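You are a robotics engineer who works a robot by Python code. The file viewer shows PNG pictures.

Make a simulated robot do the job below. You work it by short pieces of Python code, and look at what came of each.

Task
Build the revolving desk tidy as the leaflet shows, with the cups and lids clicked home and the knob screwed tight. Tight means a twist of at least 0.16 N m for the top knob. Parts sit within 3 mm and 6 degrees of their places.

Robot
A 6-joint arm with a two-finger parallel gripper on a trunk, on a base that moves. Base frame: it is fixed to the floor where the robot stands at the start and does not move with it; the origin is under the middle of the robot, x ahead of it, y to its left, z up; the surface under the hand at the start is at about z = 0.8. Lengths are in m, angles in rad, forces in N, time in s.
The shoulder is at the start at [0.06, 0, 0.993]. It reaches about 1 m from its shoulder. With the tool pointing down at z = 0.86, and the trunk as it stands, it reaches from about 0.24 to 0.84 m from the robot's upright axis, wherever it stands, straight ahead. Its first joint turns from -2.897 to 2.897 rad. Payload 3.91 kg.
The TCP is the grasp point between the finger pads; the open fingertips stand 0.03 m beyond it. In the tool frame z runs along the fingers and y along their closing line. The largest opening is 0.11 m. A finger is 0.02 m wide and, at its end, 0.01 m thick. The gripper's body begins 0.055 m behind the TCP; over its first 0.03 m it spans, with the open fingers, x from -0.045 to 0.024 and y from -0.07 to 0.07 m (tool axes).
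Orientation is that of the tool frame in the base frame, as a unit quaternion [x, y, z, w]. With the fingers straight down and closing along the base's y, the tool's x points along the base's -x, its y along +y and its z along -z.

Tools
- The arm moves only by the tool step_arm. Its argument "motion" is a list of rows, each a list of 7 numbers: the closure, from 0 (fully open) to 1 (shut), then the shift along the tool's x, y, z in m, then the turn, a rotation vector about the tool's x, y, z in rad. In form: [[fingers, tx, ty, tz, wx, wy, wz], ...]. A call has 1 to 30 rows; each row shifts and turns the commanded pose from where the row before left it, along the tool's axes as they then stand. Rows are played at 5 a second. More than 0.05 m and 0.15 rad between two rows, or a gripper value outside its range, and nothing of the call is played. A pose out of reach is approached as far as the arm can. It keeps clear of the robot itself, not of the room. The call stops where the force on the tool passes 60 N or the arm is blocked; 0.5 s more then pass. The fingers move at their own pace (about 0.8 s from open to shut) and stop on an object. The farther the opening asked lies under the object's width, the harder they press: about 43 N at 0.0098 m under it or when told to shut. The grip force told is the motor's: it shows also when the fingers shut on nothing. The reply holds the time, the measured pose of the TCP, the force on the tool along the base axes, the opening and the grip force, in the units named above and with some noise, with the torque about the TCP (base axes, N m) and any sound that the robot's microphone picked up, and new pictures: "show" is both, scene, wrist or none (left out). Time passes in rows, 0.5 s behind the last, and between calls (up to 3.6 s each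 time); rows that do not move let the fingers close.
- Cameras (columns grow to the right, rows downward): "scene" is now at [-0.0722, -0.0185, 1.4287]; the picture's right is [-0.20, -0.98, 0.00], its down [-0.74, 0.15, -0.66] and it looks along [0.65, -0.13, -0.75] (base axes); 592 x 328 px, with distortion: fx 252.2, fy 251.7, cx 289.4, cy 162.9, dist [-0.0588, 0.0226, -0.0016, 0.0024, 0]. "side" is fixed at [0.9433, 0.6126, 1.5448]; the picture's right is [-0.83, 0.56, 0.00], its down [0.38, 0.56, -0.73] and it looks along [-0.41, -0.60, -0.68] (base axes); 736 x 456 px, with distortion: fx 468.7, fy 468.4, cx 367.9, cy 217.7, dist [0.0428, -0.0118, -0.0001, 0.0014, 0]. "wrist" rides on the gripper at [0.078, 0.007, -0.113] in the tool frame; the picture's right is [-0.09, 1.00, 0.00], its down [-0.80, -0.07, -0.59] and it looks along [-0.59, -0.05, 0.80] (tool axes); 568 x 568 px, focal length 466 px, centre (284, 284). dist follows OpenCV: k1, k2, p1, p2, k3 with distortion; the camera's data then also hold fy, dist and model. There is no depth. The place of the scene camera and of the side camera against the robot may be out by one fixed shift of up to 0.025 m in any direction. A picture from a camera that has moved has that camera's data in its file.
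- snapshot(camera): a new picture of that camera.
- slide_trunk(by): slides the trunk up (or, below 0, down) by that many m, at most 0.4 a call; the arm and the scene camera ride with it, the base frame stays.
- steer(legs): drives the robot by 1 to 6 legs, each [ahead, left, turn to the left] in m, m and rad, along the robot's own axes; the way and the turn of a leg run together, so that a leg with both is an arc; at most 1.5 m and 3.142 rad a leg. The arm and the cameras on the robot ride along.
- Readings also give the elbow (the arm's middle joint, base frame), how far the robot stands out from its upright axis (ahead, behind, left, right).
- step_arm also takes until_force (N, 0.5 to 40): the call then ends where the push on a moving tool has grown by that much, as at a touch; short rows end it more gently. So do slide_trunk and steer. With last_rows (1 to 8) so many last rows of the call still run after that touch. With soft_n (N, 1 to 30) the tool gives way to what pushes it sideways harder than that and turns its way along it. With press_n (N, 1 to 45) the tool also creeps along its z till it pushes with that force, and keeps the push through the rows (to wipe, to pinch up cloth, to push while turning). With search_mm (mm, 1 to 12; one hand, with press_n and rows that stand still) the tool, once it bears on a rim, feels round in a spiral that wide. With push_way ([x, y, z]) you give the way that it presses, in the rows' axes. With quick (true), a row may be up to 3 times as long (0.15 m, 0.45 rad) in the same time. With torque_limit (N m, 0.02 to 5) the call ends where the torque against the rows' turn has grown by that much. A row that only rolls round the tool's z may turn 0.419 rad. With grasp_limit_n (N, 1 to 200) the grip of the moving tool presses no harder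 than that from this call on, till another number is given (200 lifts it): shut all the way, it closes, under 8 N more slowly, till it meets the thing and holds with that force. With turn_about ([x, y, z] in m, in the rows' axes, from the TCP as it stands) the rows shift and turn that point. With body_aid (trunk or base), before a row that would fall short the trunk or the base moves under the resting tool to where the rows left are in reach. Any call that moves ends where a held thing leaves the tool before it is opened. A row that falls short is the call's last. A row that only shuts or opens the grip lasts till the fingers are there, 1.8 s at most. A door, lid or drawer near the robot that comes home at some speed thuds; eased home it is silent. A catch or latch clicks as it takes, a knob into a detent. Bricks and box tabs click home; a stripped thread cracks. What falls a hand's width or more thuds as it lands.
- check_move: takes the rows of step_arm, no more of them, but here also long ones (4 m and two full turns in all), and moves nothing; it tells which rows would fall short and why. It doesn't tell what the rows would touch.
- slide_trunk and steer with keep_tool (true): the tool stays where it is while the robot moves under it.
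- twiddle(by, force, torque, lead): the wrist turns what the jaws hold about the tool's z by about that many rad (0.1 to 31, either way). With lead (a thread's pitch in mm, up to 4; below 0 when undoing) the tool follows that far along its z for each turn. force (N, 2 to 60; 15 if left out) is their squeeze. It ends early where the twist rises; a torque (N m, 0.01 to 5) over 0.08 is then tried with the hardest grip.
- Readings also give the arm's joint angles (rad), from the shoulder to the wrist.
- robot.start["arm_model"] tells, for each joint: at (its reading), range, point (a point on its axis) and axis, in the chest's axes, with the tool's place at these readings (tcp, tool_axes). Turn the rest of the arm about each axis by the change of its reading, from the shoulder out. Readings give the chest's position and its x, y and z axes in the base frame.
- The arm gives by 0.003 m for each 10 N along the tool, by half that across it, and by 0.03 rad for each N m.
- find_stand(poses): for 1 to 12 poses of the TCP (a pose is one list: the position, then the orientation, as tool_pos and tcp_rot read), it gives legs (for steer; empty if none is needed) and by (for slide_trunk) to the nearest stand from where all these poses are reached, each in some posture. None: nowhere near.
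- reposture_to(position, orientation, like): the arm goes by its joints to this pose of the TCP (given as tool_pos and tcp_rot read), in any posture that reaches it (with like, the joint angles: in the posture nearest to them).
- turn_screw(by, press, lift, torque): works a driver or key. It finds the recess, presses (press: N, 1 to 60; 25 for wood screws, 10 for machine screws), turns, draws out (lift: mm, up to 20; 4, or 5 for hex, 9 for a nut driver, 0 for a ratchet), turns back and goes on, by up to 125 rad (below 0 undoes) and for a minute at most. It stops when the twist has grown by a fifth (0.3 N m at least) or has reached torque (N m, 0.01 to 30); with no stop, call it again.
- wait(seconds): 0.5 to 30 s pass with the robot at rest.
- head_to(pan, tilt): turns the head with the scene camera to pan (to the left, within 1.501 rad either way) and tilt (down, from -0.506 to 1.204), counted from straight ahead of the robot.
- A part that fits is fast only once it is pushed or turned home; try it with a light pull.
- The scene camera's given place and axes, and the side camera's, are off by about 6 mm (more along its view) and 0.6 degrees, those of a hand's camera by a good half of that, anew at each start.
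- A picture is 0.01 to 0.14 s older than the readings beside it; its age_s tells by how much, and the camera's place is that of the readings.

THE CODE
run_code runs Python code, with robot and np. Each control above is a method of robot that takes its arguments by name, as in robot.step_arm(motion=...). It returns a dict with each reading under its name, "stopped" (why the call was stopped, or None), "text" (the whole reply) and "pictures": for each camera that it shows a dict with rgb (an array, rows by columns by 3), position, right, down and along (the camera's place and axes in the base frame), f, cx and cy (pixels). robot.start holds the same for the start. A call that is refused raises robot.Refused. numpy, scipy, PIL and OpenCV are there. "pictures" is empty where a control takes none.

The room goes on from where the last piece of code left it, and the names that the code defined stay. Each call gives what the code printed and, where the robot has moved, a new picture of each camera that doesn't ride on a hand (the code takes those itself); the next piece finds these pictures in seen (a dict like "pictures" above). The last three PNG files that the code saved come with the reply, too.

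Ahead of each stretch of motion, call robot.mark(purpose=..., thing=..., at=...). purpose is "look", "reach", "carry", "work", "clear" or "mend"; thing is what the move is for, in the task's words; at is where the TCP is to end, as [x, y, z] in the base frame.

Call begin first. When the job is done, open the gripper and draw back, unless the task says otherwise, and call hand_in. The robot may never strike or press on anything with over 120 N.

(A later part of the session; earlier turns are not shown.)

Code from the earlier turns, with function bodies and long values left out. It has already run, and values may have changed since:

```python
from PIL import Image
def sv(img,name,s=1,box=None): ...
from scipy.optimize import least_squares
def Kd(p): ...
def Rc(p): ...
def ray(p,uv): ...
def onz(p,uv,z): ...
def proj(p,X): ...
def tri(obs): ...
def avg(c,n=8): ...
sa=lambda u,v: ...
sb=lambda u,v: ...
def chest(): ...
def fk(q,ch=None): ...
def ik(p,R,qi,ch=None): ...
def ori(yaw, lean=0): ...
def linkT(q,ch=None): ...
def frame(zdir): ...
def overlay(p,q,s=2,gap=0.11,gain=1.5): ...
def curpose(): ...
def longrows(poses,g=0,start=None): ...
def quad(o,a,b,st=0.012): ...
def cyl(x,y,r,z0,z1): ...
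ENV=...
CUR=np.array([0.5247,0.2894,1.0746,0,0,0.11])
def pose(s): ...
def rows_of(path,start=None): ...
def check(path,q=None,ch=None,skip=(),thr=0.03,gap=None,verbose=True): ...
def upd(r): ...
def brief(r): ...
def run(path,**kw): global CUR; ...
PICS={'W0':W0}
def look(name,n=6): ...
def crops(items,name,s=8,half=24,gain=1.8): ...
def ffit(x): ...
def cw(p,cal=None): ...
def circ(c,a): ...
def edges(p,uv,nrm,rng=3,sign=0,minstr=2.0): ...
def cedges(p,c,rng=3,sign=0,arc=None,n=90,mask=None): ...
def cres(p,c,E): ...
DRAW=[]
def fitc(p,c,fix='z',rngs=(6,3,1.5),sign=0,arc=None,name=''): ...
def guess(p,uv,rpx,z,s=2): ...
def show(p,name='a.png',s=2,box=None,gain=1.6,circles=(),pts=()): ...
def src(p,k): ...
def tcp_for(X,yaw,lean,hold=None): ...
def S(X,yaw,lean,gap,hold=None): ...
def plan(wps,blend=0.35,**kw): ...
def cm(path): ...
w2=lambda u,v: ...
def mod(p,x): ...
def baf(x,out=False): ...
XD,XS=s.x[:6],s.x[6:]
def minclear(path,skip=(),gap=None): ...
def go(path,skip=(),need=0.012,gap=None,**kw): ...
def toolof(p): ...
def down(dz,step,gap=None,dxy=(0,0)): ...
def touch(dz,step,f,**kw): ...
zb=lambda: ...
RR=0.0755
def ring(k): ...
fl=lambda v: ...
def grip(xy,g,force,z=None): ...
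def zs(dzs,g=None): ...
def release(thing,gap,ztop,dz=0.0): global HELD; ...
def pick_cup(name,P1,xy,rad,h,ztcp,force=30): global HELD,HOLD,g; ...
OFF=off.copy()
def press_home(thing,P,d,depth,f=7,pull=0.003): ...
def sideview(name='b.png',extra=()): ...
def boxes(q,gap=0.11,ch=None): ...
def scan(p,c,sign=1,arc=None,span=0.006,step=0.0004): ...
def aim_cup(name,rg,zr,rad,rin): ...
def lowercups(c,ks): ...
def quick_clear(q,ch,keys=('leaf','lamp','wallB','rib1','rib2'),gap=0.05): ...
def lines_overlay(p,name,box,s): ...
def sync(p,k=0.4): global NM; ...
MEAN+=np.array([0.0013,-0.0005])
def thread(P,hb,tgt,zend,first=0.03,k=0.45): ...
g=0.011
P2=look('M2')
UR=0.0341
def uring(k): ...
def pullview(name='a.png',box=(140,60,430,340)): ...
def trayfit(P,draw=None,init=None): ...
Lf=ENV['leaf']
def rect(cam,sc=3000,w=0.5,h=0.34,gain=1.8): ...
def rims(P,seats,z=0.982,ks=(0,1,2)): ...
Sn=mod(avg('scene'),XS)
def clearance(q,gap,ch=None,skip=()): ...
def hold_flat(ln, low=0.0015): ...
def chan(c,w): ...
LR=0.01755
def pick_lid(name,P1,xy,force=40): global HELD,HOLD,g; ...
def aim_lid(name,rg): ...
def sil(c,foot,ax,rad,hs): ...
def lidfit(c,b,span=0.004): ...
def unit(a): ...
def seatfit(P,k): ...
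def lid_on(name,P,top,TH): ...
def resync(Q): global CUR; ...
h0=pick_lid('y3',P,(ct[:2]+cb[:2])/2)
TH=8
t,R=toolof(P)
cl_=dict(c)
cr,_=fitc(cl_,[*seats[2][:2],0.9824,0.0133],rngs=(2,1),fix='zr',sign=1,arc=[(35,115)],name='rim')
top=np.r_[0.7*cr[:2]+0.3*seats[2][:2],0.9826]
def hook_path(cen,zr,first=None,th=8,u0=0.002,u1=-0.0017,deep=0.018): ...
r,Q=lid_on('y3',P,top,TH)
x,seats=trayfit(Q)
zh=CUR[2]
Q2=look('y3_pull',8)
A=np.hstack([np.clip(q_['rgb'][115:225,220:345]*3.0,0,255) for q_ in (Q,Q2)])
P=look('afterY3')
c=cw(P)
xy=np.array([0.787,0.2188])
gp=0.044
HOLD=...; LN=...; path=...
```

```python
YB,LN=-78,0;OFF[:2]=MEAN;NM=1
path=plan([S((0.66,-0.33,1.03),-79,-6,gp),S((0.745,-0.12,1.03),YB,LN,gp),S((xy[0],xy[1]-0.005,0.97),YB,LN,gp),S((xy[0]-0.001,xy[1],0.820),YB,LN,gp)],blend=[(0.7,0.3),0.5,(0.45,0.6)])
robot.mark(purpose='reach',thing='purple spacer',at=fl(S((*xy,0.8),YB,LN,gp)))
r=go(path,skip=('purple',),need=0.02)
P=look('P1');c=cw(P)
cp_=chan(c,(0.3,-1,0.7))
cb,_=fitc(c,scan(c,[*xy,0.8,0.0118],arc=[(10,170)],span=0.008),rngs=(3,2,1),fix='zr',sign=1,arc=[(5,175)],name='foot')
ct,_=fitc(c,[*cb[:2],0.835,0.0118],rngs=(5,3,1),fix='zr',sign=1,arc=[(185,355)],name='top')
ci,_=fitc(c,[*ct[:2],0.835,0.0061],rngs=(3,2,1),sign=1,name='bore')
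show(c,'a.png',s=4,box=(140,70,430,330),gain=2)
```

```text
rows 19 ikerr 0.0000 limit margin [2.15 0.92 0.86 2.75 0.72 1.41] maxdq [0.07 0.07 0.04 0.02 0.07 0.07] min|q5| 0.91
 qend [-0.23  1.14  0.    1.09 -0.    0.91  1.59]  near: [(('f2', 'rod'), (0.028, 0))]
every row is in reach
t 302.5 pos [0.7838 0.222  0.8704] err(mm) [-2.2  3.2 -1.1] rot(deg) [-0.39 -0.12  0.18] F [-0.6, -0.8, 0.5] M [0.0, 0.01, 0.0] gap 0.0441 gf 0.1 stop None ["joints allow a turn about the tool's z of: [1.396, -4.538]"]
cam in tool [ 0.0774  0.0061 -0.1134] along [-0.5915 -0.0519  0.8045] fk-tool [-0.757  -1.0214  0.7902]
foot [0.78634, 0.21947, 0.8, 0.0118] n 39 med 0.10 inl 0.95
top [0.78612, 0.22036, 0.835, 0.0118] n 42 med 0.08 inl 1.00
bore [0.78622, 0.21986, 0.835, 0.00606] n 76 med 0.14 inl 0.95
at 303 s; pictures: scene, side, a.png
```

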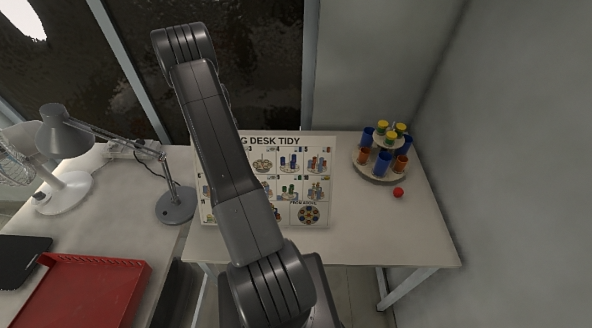

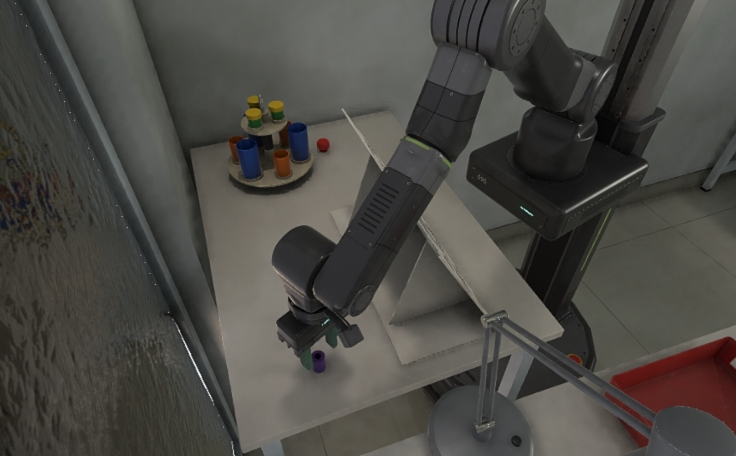

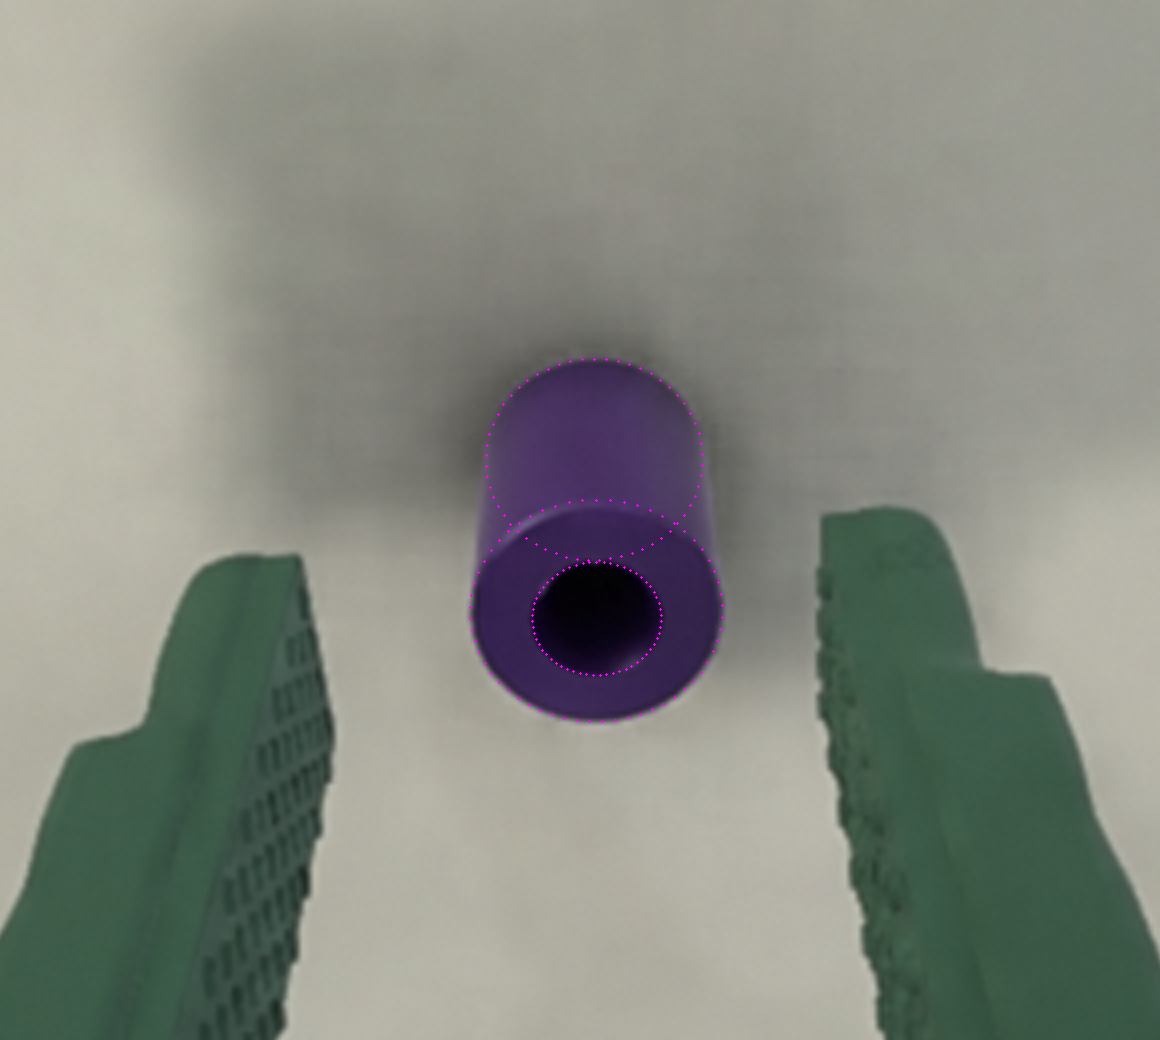

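```python
Sn=avg('scene');Image.fromarray(rect(mod(Sn,XS),gain=1.5)).save('a.png')
sync(P,0.55);g=0.012
r=grip(ci[:2],g,30,0.852)
assert abs(r['finger_gap']-0.0236)<0.003
P2=look('purple_held');c=cw(P2);t,R=toolof(P2)
ci,_=fitc(c,scan(c,[*ci[:2],0.835,0.0061],span=0.004),rngs=(3,2,1),sign=1,name='bore')
cb,_=fitc(c,[*ci[:2],0.8,0.0118],rngs=(4,2,1),fix='zr',sign=1,arc=[(5,175)],name='foot')
h0=np.r_[(ci[:2]+cb[:2])/2,0.8];HOLD=R.T@(h0-t);print(HOLD,R.T@(cb[:3]-t),R.T@(ci[:3]-t));show(c,'b.png',s=3,box=(140,70,430,330),gain=2)
HELD=(0.012,0.035);ENV.pop('purple');sync(P2)
```

```text
Traceback (most recent call last):
  File "code132", line 1, in <module>
    Sn=avg('scene');Image.fromarray(rect(mod(Sn,XS),gain=1.5)).save('a.png')
                                    ~~~~^^^^^^^^^^^^^^^^^^^^^
  File "code97", line 8, in rect
    X=cen+gx[...,None]*ex+gy[...,None]*ey
      ~~~^~~~~~~~~~~~~~~~
ValueError: operands could not be broadcast together with shapes (2,) (1020,1500,3)
at 303 s; pictures: none, as the robot has not moved
```

```python
cen=Lf.mean(0);Image.fromarray(rect(mod(Sn,XS),gain=1.5)).save('a.png')
sync(P,0.55);g=0.012
r=grip(ci[:2],g,30,0.852)
assert abs(r['finger_gap']-0.0236)<0.003
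P2=look('purple_held');c=cw(P2);t,R=toolof(P2)
ci,_=fitc(c,scan(c,[*ci[:2],0.835,0.0061],span=0.004),rngs=(3,2,1),sign=1,name='bore')
cb,_=fitc(c,[*ci[:2],0.8,0.0118],rngs=(4,2,1),fix='zr',sign=1,arc=[(5,175)],name='foot')
h0=np.r_[(ci[:2]+cb[:2])/2,0.8];HOLD=R.T@(h0-t);print(HOLD,R.T@(cb[:3]-t),R.T@(ci[:3]-t));show(c,'b.png',s=3,box=(140,70,430,330),gain=2)
HELD=(0.012,0.035);ENV.pop('purple');sync(P2)
```

```text
landing err [-2.7  2.7]
t 305.5 pos [0.7862 0.2192 0.8499] err(mm) [-0.  -0.7 -2.1] rot(deg) [ 0.02 -0.16  0.18] F [-0.1, 0.1, 1.5] M [0.02, 0.0, 0.01] gap 0.0229 gf 27.4 stop None ['mean force: [-0.08, 0.09, -0.02]', "joints allow a turn about the tool's z of: [1.396, -4.538]"]
cam in tool [ 0.0786  0.0063 -0.1141] along [-0.5923 -0.0527  0.804 ] fk-tool [-1.3213  0.4385  1.3306]
bore [0.7857, 0.219, 0.835, 0.00612] n 79 med 0.13 inl 0.95
foot [0.78574, 0.21874, 0.8, 0.0118] n 41 med 0.13 inl 0.95
[-0.0006 -0.      0.0504] [-0.0007 -0.      0.0504] [-0.0004  0.      0.0154]
  landing err [-1.4  0.2]
at 306 s; pictures: scene, side, a.png, b.png
```

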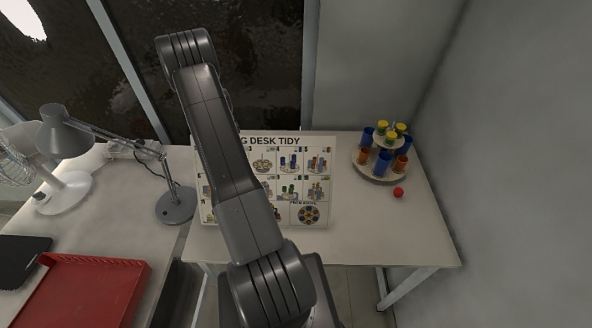

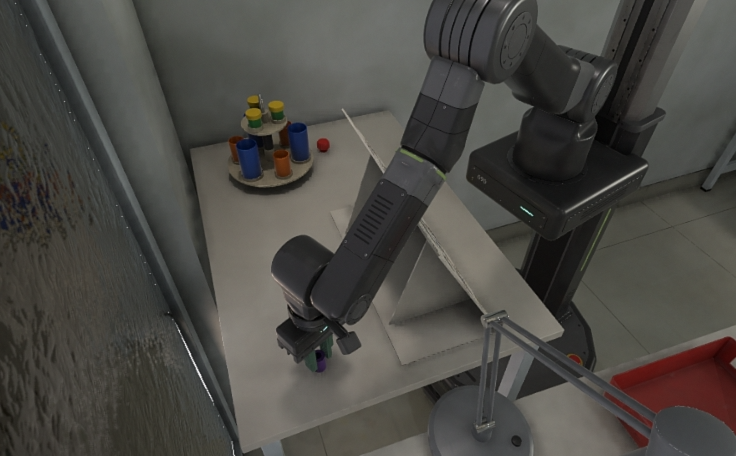

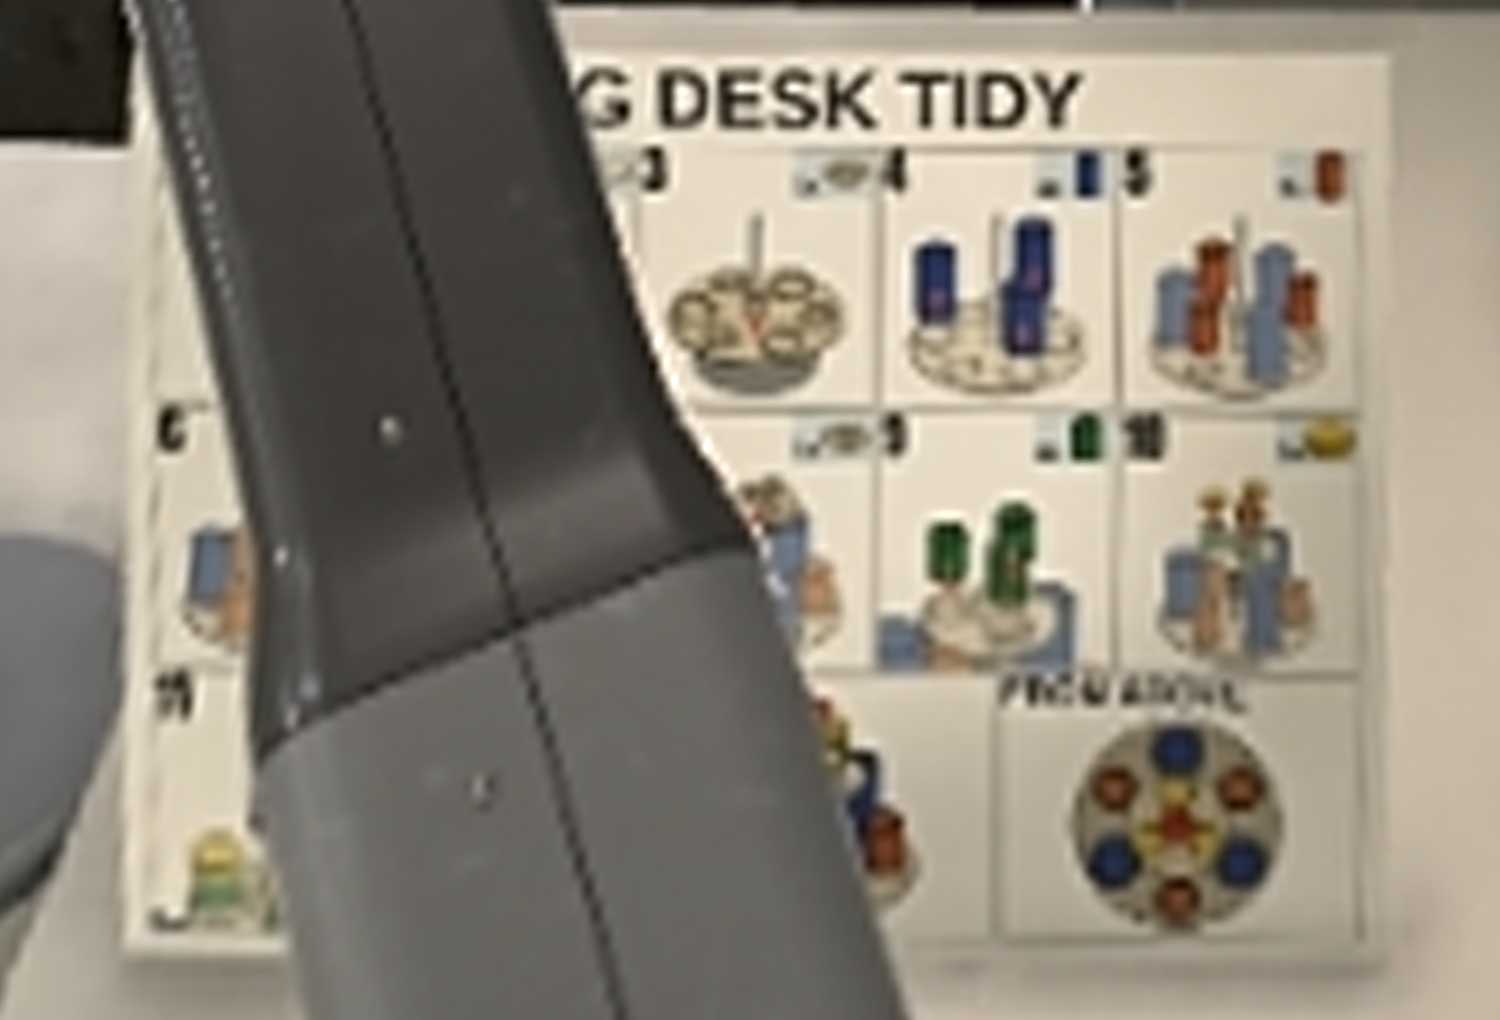

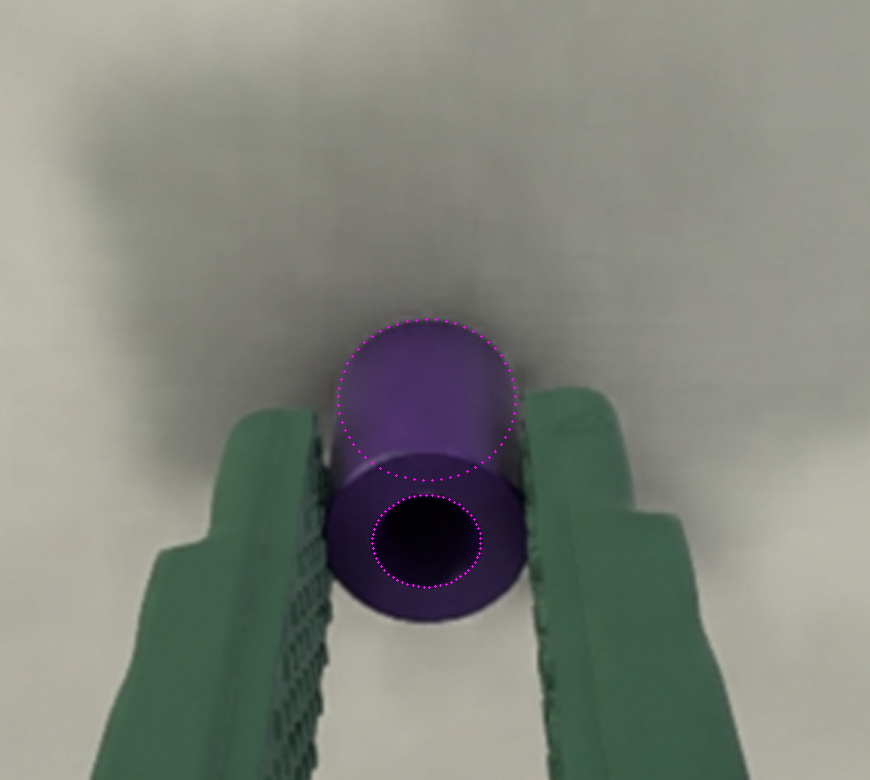

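```python
rg=np.array([0.6037,-0.3370]);Y2=-85
path=plan([S((h0[0],h0[1]-0.005,0.96),YB,0,g),S((0.745,-0.12,1.05),YB,0,g),S((rg[0]+0.004,rg[1]+0.003,1.075),Y2,0,g),S((*rg,1.025),Y2,0,g)],blend=[(0.6,0.45),0.5,(0.45,0.65)])
robot.mark(purpose='carry',thing='purple spacer',at=fl(S((*rg,0.968),Y2,0,g)))
r=go(path,need=0.006)
P=look('purple_aim');c=cw(P);t,R=toolof(P);hb=t+R@HOLD;print(hb)
cb,_=fitc(c,[*hb,0.0118],rngs=(3,2,1),fix='zr',sign=1,arc=[(5,175)],name='foot')
hubc,_=fitc(c,scan(c,[*rg,0.968,0.0118],sign=0,arc=[(0,180)],span=0.004),rngs=(2,1),fix='zr',arc=[(-20,200)],name='hub')
pts,l=sil(c,np.r_[hubc[:2],0.968],np.array([0,0,1.]),0.005,np.linspace(0.0,0.03,4))
show(c,'a.png',s=7,box=(200,70,370,230),gain=2.2,pts=pts.reshape(-1,3),circles=[[*hubc[:2],0.968,0.005],[*hubc[:2],1.0146,0.004]])
x,seats=trayfit(P,'b.png')
```

```text
rows 19 ikerr 0.0000 limit margin [2.13 0.91 0.83 2.86 0.61 1.42] maxdq [0.07 0.07 0.03 0.   0.07 0.07] min|q5| 0.90
 qend [0.73 0.91 0.   0.9  0.   1.33 0.75]  near: [(('held', 'rod'), (0.011, 18))]
every row is in reach
t 310.3 pos [ 0.6054 -0.337   1.0752] err(mm) [ 1.7 -0.6 -0.2] rot(deg) [ 0.01 -0.16  0.27] F [-0.1, -0.6, 0.3] M [0.01, 0.0, -0.03] gap 0.0229 gf 27.6 stop None ["joints allow a turn about the tool's z of: [2.269, -3.665]"]
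cam in tool [ 0.0792  0.0067 -0.1136] along [-0.5932 -0.0513  0.8034] fk-tool [-1.8888  0.9751 -0.9084]
[ 0.605  -0.337   1.0246]
foot [0.60507, -0.33725, 1.02461, 0.0118] n 26 med 0.12 inl 0.96
hub [0.60474, -0.33624, 0.968, 0.0118] n 43 med 0.13 inl 0.84
tilt/yaw [-0.74 -0.17 32.87] pos [ 0.6048 -0.3365  0.9391] inl 0.71 343 held-seat [-1.5  33.48 81.03]
at 310 s; pictures: scene, side, a.png, b.png
```

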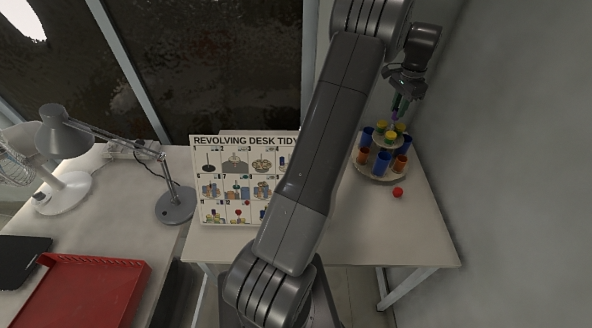

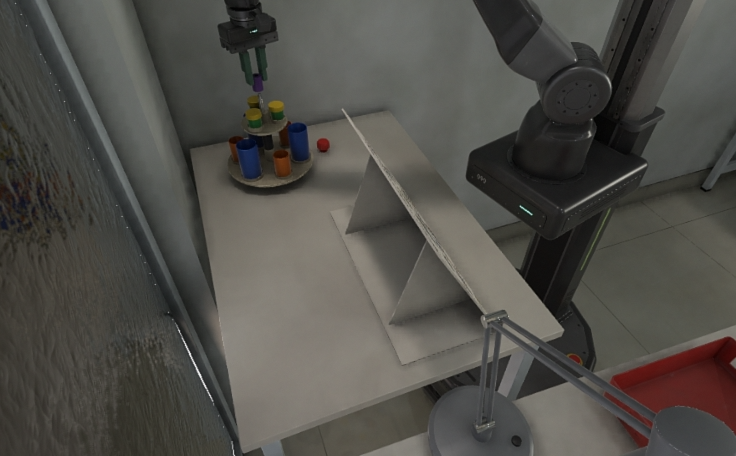

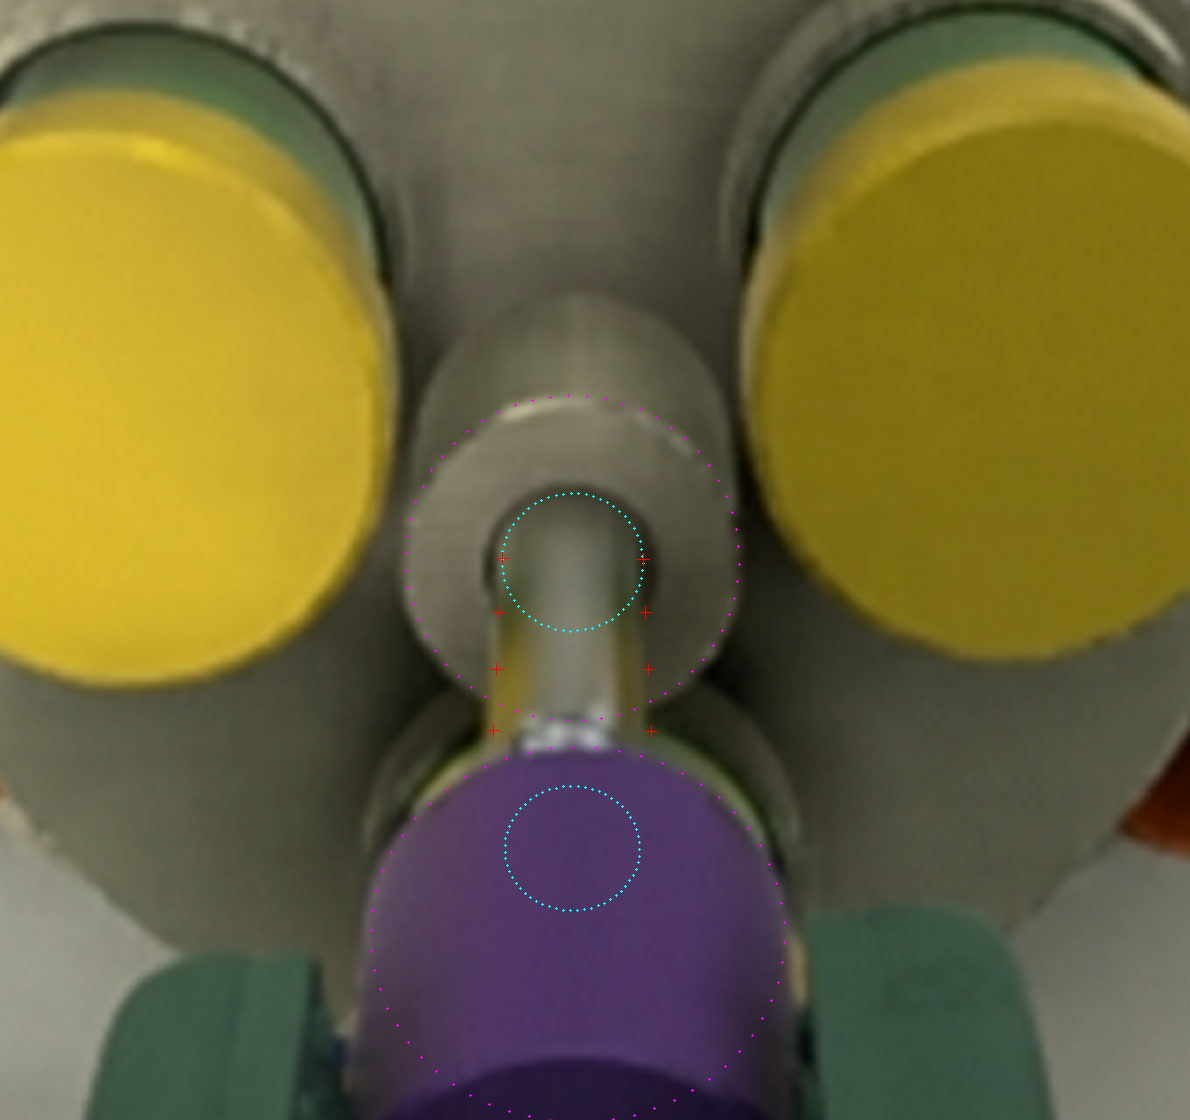

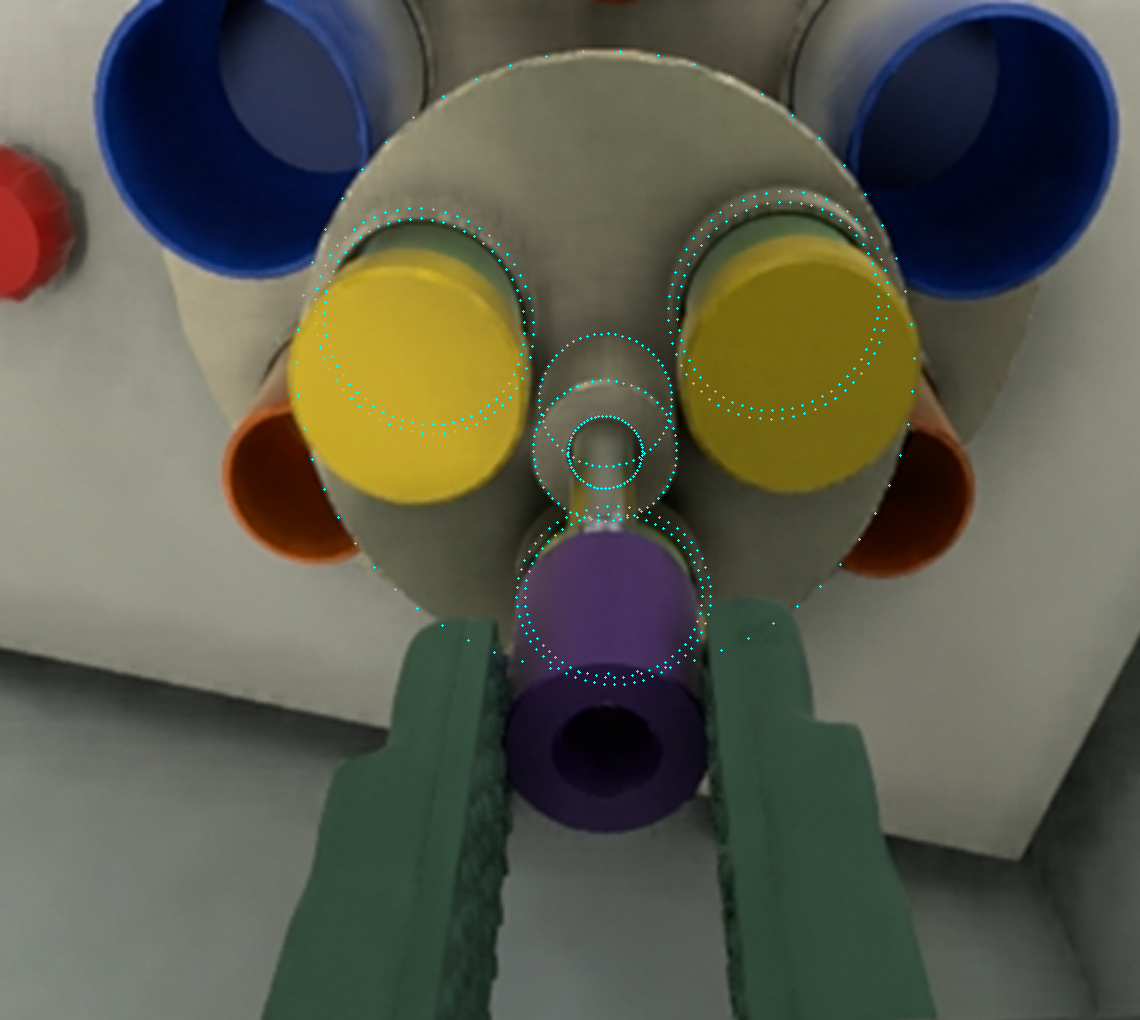

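```python
Q=thread(P,np.r_[cb[:2],hb[2]],hubc[:2]+[-0.0004,-0.0002],0.968)
PICS['purple_set']=Q;c=cw(Q);show(c,'a.png',s=2,gain=2)
```

```text
landing err [0.8 0. ]
t 312.1 pos [ 0.6039 -0.3369  1.0463] err(mm) [-0.2 -1.2  1.1] rot(deg) [0.15 0.17 0.11] F [-3.7, 1.0, 0.5] M [0.05, 0.19, 0.02] gap 0.0229 gf 27.6 stop None ["joints allow a turn about the tool's z of: [2.269, -3.665]"]
t 313.1 pos [ 0.6035 -0.3369  1.0262] err(mm) [ 0.4 -1.5  1.8] rot(deg) [ 0.08 -0.08  0.27] F [-4.2, 1.4, 1.2] M [-0.01, 0.11, -0.01] gap 0.0229 gf 26.7 stop None ["joints allow a turn about the tool's z of: [2.269, -3.665]"]
t 315.0 pos [ 0.6042 -0.336   1.0173] err(mm) [ 1.1 -0.6  6.9] rot(deg) [ 0.01 -0.16  0.27] F [-1.4, -0.7, 0.9] M [-0.04, 0.0, 0.0] gap 0.0229 gf 27.9 stop stopped in row 7: the force on the tool changed by as much as was asked; the commanded pose now lies on the row's line, as far along as the tool got ["joints allow a turn about the tool's z of: [2.269, -3.665]", "stopped in row 7: the force on the tool changed by as much as was asked; the commanded pose now lies on the row's line, as far along as the tool got"]
cam in tool [ 0.078   0.0079 -0.1157] along [-0.5922 -0.0515  0.8041] fk-tool [-1.8881 -0.6555  0.4223]
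bottom [ 0.6042 -0.3367  0.9676]
at 315 s; pictures: scene, side, a.png
```

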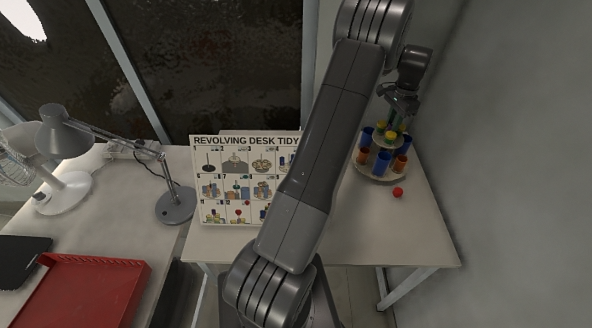

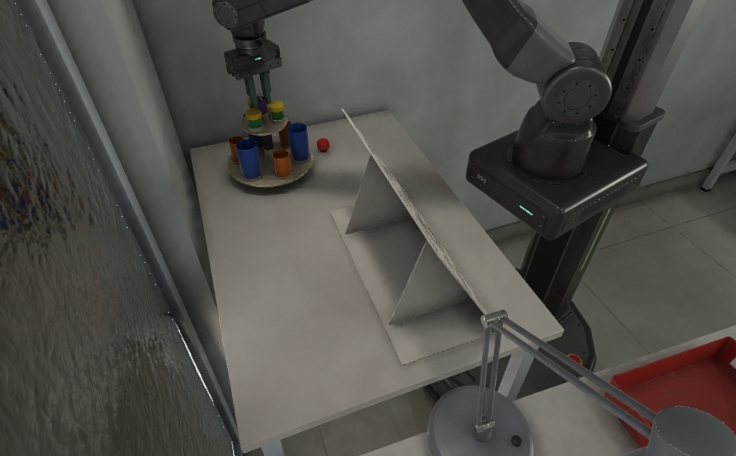

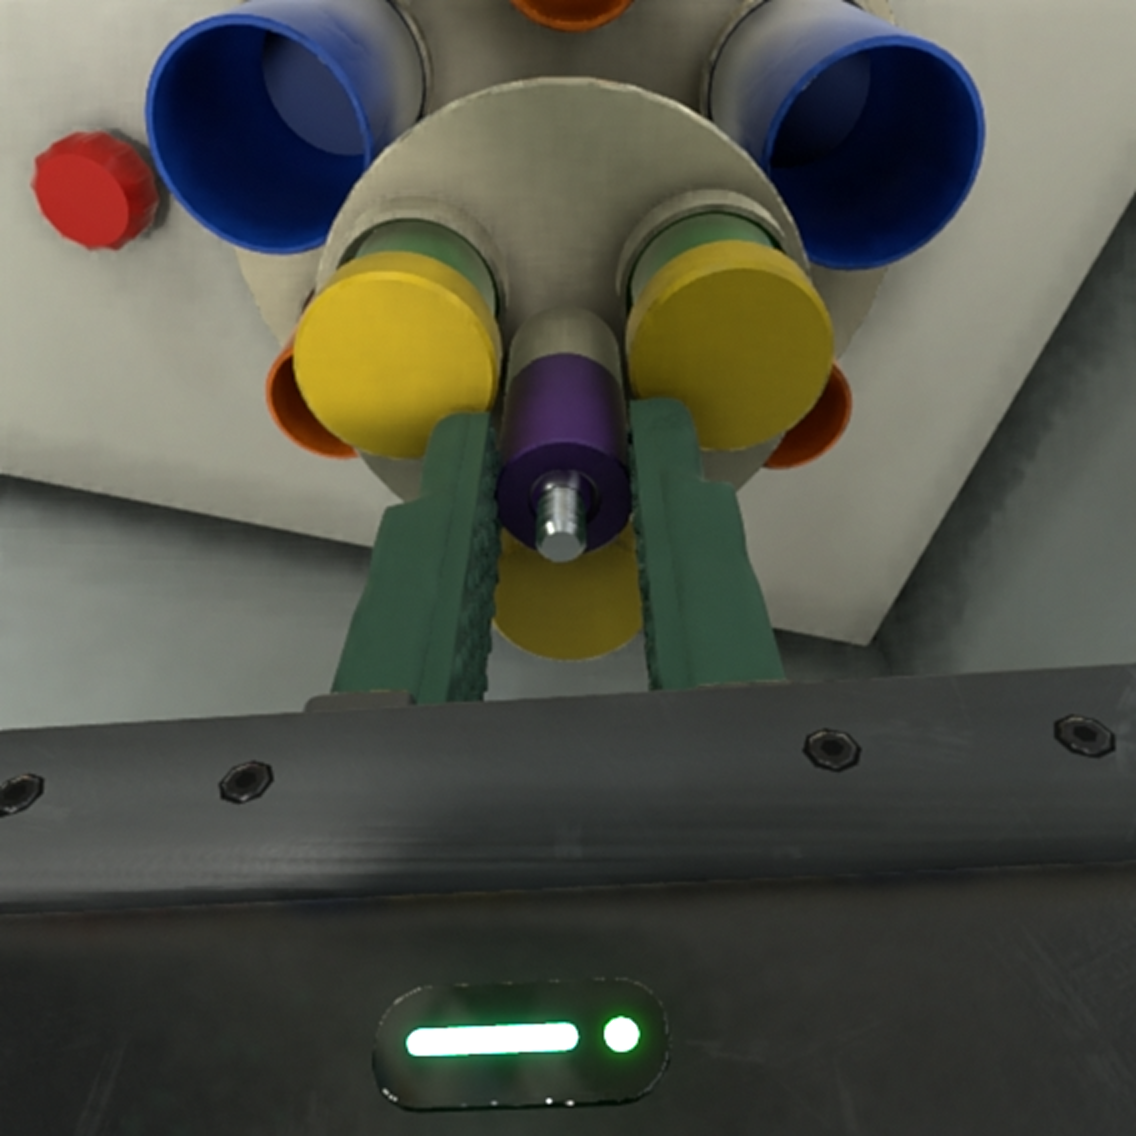

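```python
r=release('purple spacer',0.046,1.068)
ENV['sp']=cyl(0.604,-0.3368,0.012,0.968,1.003)
P=look('afterP',8);c=cw(P)
x,seats=trayfit(P)
def angles(P,draw='a.png'):
    c=cw(P);B={};L={}
    for k in range(6):
        z,rr=(0.921,0.022) if k%2==0 else (0.891,0.0165)
        u=proj(c,np.r_[ring(k),z])
        if not(20<u[0]<548 and 20<u[1]<330): continue
        try:
            ci,E=fitc(c,scan(c,[*ring(k),z,rr],span=0.006,step=0.0006),rngs=(3,2,1),sign=1,name='cup%d'%k)
            if len(E)>45: B[k]=ci[:2]
        except Exception as e: pass
    cy_=chan(c,(0.5,0.5,-1))
    for k in range(3):
        ct,E=fitc(cy_,scan(cy_,[*uring(k),0.9845,LR],sign=-1,arc=[(190,350)],span=0.005,step=0.0005),rngs=(3,2,1),sign=-1,fix='zr',arc=[(190,350)],name='lid%d'%k);L[k]=ct[:2]
    def fitrot(D,step,rad):
        ks=list(D);f=lambda p:np.concatenate([p[:2]+rad*unit(p[2]+step*k)-D[k] for k in ks])
        s=least_squares(f,[0.604,-0.337,29],x_scale=[1e-3,1e-3,1]);print(ks,s.x.round(4),(s.fun*1e3).round(1));return s.x
    if len(B)>1: fitrot(B,60,RR)
    fitrot(L,120,UR);show(c,draw,s=2,gain=1.8)
angles(P)
ci,_=fitc(c,scan(c,[0.604,-0.337,1.0146,0.003],sign=0,span=0.003),rngs=(2,1),name='stub top')
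show(c,'b.png',s=10,box=(235,110,335,210),gain=2)
```

```text
t 316.6 pos [ 0.6049 -0.3334  1.0671] err(mm) [ 1.8  2.  -0.9] rot(deg) [ 0.01 -0.16  0.27] F [0.3, -0.4, -0.3] M [-0.02, -0.01, -0.03] gap 0.0459 gf 0.0 stop None ["joints allow a turn about the tool's z of: [2.269, -3.665]"]
cam in tool [ 0.0764  0.0076 -0.1147] along [-0.5916 -0.054   0.8044] fk-tool [-1.9954 -2.1668 -0.1897]
tilt/yaw [-0.43  0.36 32.78] pos [ 0.6042 -0.3361  0.9384] inl 0.76 251 held-seat [-28.28 -17.26  74.87]
cup0 [0.67173, -0.29975, 0.921, 0.0228] n 53 med 0.24 inl 0.87
cup2 [0.53866, -0.29725, 0.921, 0.02225] n 72 med 0.08 inl 1.00
cup3 [0.53682, -0.37354, 0.891, 0.01715] n 52 med 0.11 inl 0.98
cup4 [0.60176, -0.41208, 0.921, 0.02338] n 39 med 0.11 inl 0.87
cup5 [0.67094, -0.37644, 0.891, 0.0169] n 42 med 0.25 inl 0.93
lid0 [0.63293, -0.31845, 0.9845, 0.01755] n 40 med 0.17 inl 0.95
lid1 [0.57441, -0.32058, 0.9845, 0.01755] n 35 med 0.07 inl 0.94
lid2 [0.60491, -0.37096, 0.9845, 0.01755] n 40 med 0.06 inl 1.00
[0, 2, 3] [ 0.6039 -0.3366 28.7621] [-1.6 -0.5  0.7 -0.2  0.9  0.6]
[0, 1, 2] [ 0.6041 -0.3367 31.7251] [ 0.2 -0.3 -0.4  0.1  0.2  0.2]
stub top [0.60363, -0.33695, 1.0146, 0.00311] n 59 med 0.12 inl 0.92
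at 317 s; pictures: scene, side, a.png, b.png
```

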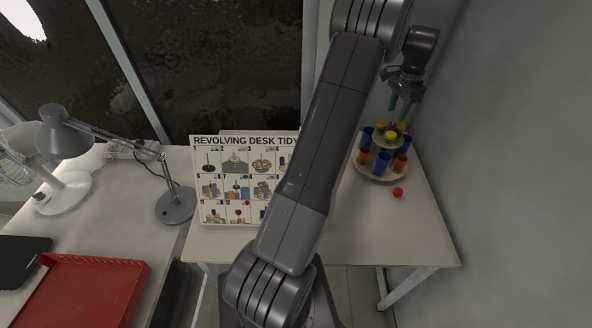

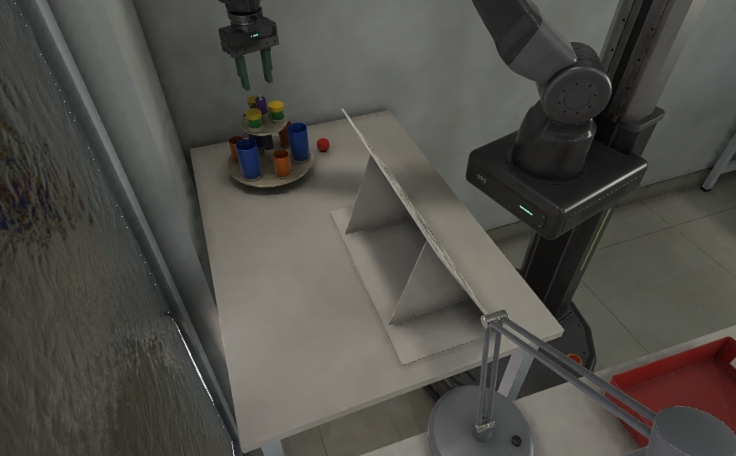

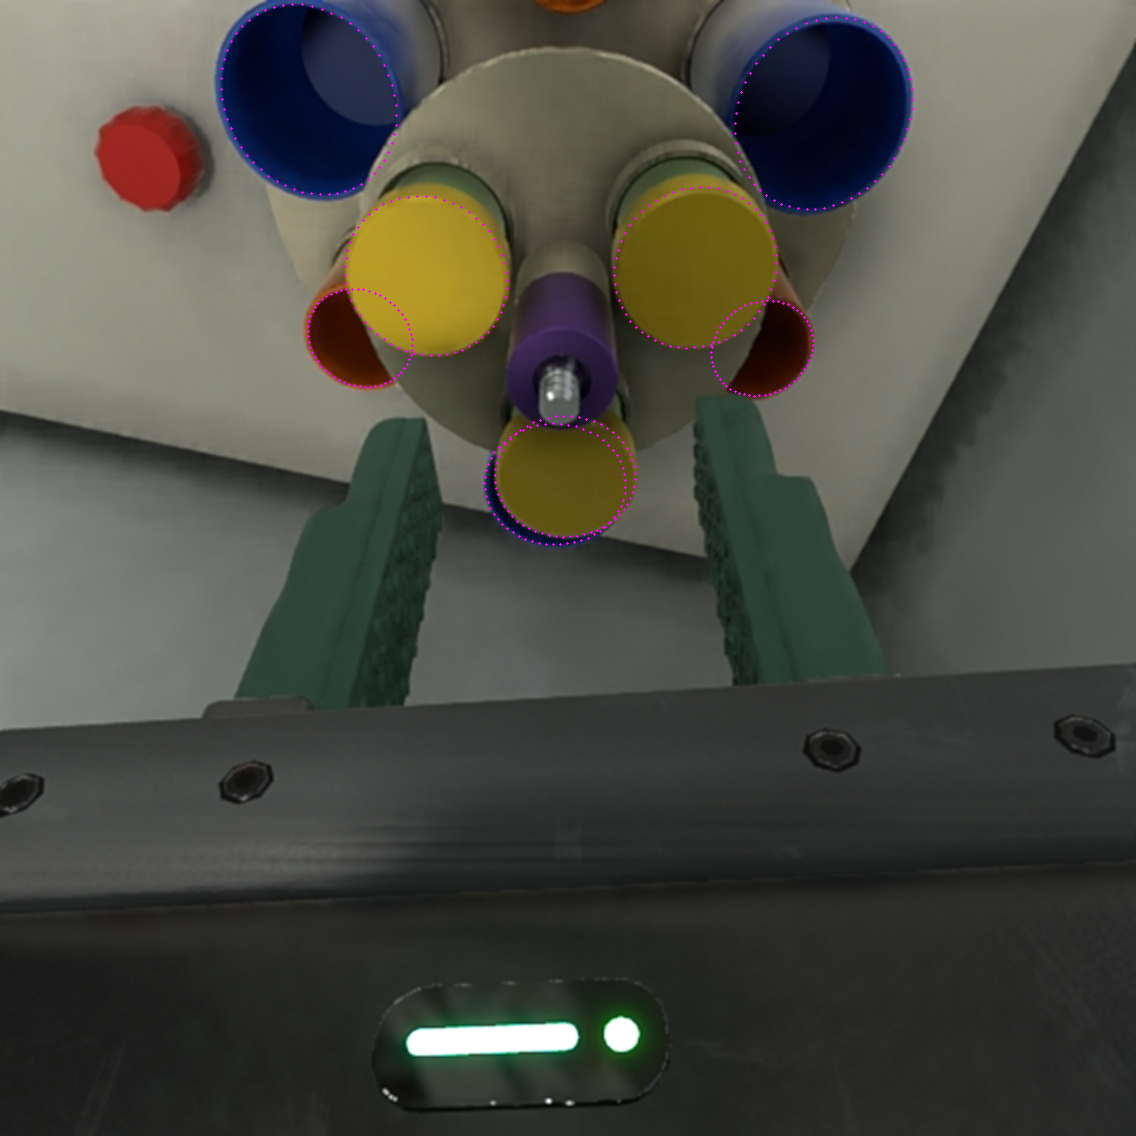

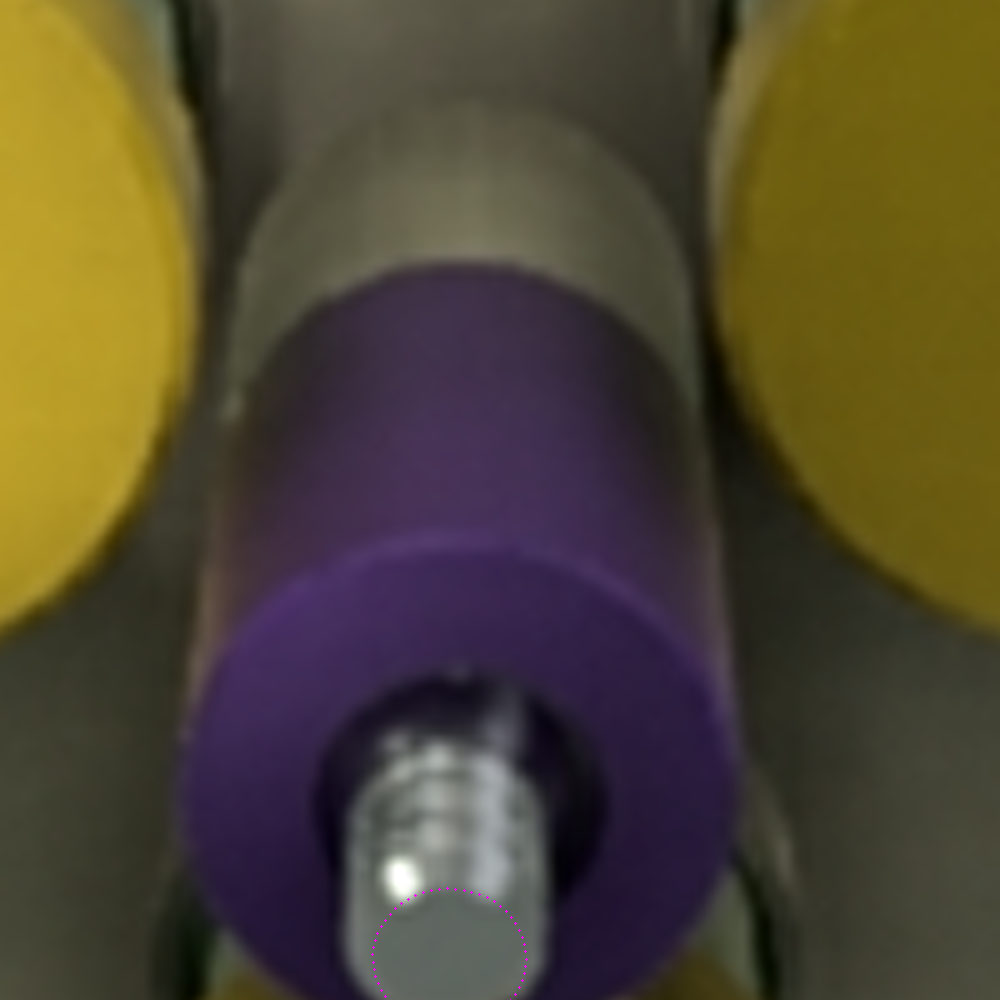

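```python
rod=np.array([0.6038,-0.3368,1.0146])
views=[]
for nm in ('afterP','purple_set','afterY1','y1_in'):
    ck=chan(cw(PICS[nm]),(1,-1,0))
    s_=scan(ck,[0.451,-0.336,0.828,0.014],sign=-1,span=0.005)
    cc_,E=fitc(ck,s_,rngs=(2,1),sign=-1,name=nm);views.append((ck,E))
DRAW.clear()
s=least_squares(lambda p:np.concatenate([cres(ck,p,E) for ck,E in views]),[0.451,-0.336,0.828,0.014],x_scale=1e-3,loss='soft_l1');print(s.x);KN=s.x
xy=KN[:2].copy();gp=0.048;HOLD=np.array([0,0,0.041])
for YB in (-10,10,25,40):
    LN=0
    path=plan([S((0.47,-0.335,1.02),YB-40,0,gp),S((xy[0]-0.004,xy[1],0.92),YB,0,gp),S((*xy,0.824),YB,0,gp)],blend=[(0.7,0.5),(0.5,0.3)])
    check(path,skip=('knob',),thr=0.04);check(np.array([S((*xy,0.8),YB,0,gp)]),skip=('knob',),thr=0.04)
```

```text
afterP [0.45078, -0.33491, 0.828, 0.0143] n 71 med 0.17 inl 0.96
purple_set [0.45091, -0.33533, 0.828, 0.01421] n 80 med 0.20 inl 0.97
afterY1 [0.45003, -0.33529, 0.828, 0.0146] n 37 med 0.20 inl 0.86
y1_in [0.45697, -0.3397, 0.828, 0.01485] n 12 med 0.18 inl 1.00
[ 0.4495 -0.3359  0.825   0.0145]
rows 13 ikerr 0.0000 limit margin [1.95 1.01 0.91 2.86 0.71 2.26] maxdq [0.03 0.08 0.08 0.   0.08 0.17] min|q5| 0.74
 qend [ 0.91  1.05  0.    1.35 -0.    0.74 -0.74]  near: [(('f1', 'rod'), (0.021, 1)), (('plug', 'cA'), (0.026, 12)), (('body', 'cA'), (0.032, 12)), (('f1', 'sp'), (0.033, 1)), (('f1', 'base'), (0.035, 12)), (('f2', 'rod'), (0.038, 0)), (('F1', 'rod'), (0.04, 1))]
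rows 1 ikerr 0.0000 limit margin [1.95 0.97 1.31 2.86 1.31 2.26] maxdq 0 min|q5| 0.70
 qend [ 0.91  1.09  0.    1.35 -0.    0.7  -0.74]  near: [(('plug', 'cA'), (0.026, 0)), (('plug', 'c3'), (0.03, 0)), (('body', 'cA'), (0.032, 0)), (('f1', 'base'), (0.035, 0)), (('F1', 'base'), (0.035, 0))]
rows 16 ikerr 0.0000 limit margin [1.95 1.01 0.9  2.86 0.71 1.91] maxdq [0.02 0.08 0.05 0.   0.08 0.15] min|q5| 0.74
 qend [ 0.91  1.05  0.    1.35 -0.    0.74 -1.09]  near: [(('f1', 'rod'), (0.021, 2)), (('plug', 'cA'), (0.026, 15)), (('f1', 'sp'), (0.032, 2)), (('f2', 'rod'), (0.035, 0)), (('f2', 'base'), (0.035, 15)), (('f2', 'sp'), (0.039, 0)), (('F1', 'rod'), (0.04, 2))]
rows 1 ikerr 0.0000 limit margin [1.95 0.97 1.31 2.86 1.31 1.92] maxdq 0 min|q5| 0.70
 qend [ 0.91  1.09  0.    1.35 -0.    0.7  -1.09]  near: [(('plug', 'cA'), (0.026, 0)), (('plug', 'c3'), (0.029, 0)), (('f2', 'base'), (0.035, 0)), (('F2', 'base'), (0.035, 0)), (('body', 'c3'), (0.036, 0))]
rows 18 ikerr 0.0000 limit margin [1.95 1.01 0.9  2.86 0.7  1.65] maxdq [0.02 0.08 0.04 0.   0.08 0.15] min|q5| 0.74
 qend [ 0.91  1.05  0.    1.35 -0.    0.74 -1.35]  near: [(('f1', 'rod'), (0.021, 2)), (('f2', 'base'), (0.026, 17)), (('plug', 'cA'), (0.028, 17)), (('f1', 'sp'), (0.032, 3)), (('F2', 'base'), (0.032, 17)), (('f2', 'rod'), (0.034, 0)), (('body', 'c3'), (0.037, 17)), (('f2', 'sp'), (0.038, 0)), (('F1', 'rod'), (0.04, 2))]
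rows 1 ikerr 0.0000 limit margin [1.95 0.97 1.31 2.86 1.31 1.65] maxdq 0 min|q5| 0.70
 qend [ 0.91  1.09  0.    1.35 -0.    0.7  -1.35]  near: [(('body', 'c3'), (0.021, 0)), (('F2', 'base'), (0.024, 0)), (('f2', 'base'), (0.026, 0)), (('plug', 'cA'), (0.028, 0)), (('plug', 'c3'), (0.036, 0))]
rows 20 ikerr 0.0000 limit margin [1.95 1.01 0.89 2.86 0.7  1.39] maxdq [0.01 0.08 0.03 0.   0.08 0.15] min|q5| 0.74
 qend [ 0.91  1.05  0.    1.35 -0.    0.74 -1.61]  near: [(('f2', 'base'), (0.019, 19)), (('f1', 'rod'), (0.022, 3)), (('plug', 'cA'), (0.025, 19)), (('F2', 'base'), (0.026, 19)), (('body', 'c3'), (0.032, 19)), (('f1', 'sp'), (0.033, 3)), (('f2', 'rod'), (0.033, 0)), (('F2', 'c3'), (0.036, 19)), (('f2', 'sp'), (0.038, 0))]
rows 1 ikerr 0.0000 limit margin [1.95 0.97 1.31 2.86 1.31 1.39] maxdq 0 min|q5| 0.70
 qend [ 0.91  1.09  0.    1.35 -0.    0.7  -1.61]  near: [(('body', 'c3'), (0.01, 0)), (('F2', 'base'), (0.015, 0)), (('f2', 'base'), (0.018, 0)), (('plug', 'cA'), (0.025, 0)), (('F2', 'c3'), (0.036, 0))]
at 317 s; pictures: none, as the robot has not moved
```

```python
YB=10;xy=np.array([0.4502,-0.3355])
path=plan([S((0.47,-0.335,1.025),-40,0,gp),S((xy[0]-0.004,xy[1],0.91),YB,0,gp),S((*xy,0.824),YB,0,gp)],blend=[(0.7,0.5),(0.5,0.4)],w=0.148)
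robot.mark(purpose='reach',thing='red knob',at=fl(S((*xy,0.8),YB,0,gp)))
r=go(path,skip=('knob',),need=0.018)
P=look('N1',8);c=cw(P);ck=chan(c,(1,-1,0))
kt,E=fitc(ck,scan(ck,[*xy,0.826,0.0145],sign=-1,span=0.005),rngs=(2,1),sign=-1,name='top')
show(c,'a.png',s=7,box=(200,110,370,290),gain=2)
s=least_squares(lambda p:np.concatenate([cres(c_,p,E_) for c_,E_ in views[:3]+[(ck,E)]]),KN,x_scale=1e-3,loss='soft_l1');print(s.x)
```

```text
rows 15 ikerr 0.0000 limit margin [1.95 1.01 0.91 2.86 0.71 1.91] maxdq [0.03 0.07 0.06 0.   0.08 0.17] min|q5| 0.74
 qend [ 0.91  1.05  0.    1.35 -0.    0.74 -1.08]  near: [(('f1', 'rod'), (0.023, 1)), (('plug', 'cA'), (0.025, 14))]
every row is in reach
t 320.2 pos [ 0.4525 -0.336   0.8628] err(mm) [ 2.3 -0.5 -2.2] rot(deg) [-0.21 -0.25 -0.13] F [-0.3, 1.3, 0.2] M [-0.02, -0.01, 0.0] gap 0.0491 gf 0.0 stop None ["joints allow a turn about the tool's z of: [4.014, -1.92]"]
cam in tool [ 0.0799  0.006  -0.1128] along [-0.593  -0.0497  0.8037] fk-tool [-1.6496 -0.9102 -0.4652]
top [0.45236, -0.33587, 0.826, 0.01442] n 47 med 0.13 inl 0.91
[ 0.4508 -0.3355  0.8281  0.0144]
at 320 s; pictures: scene, side, a.png
```

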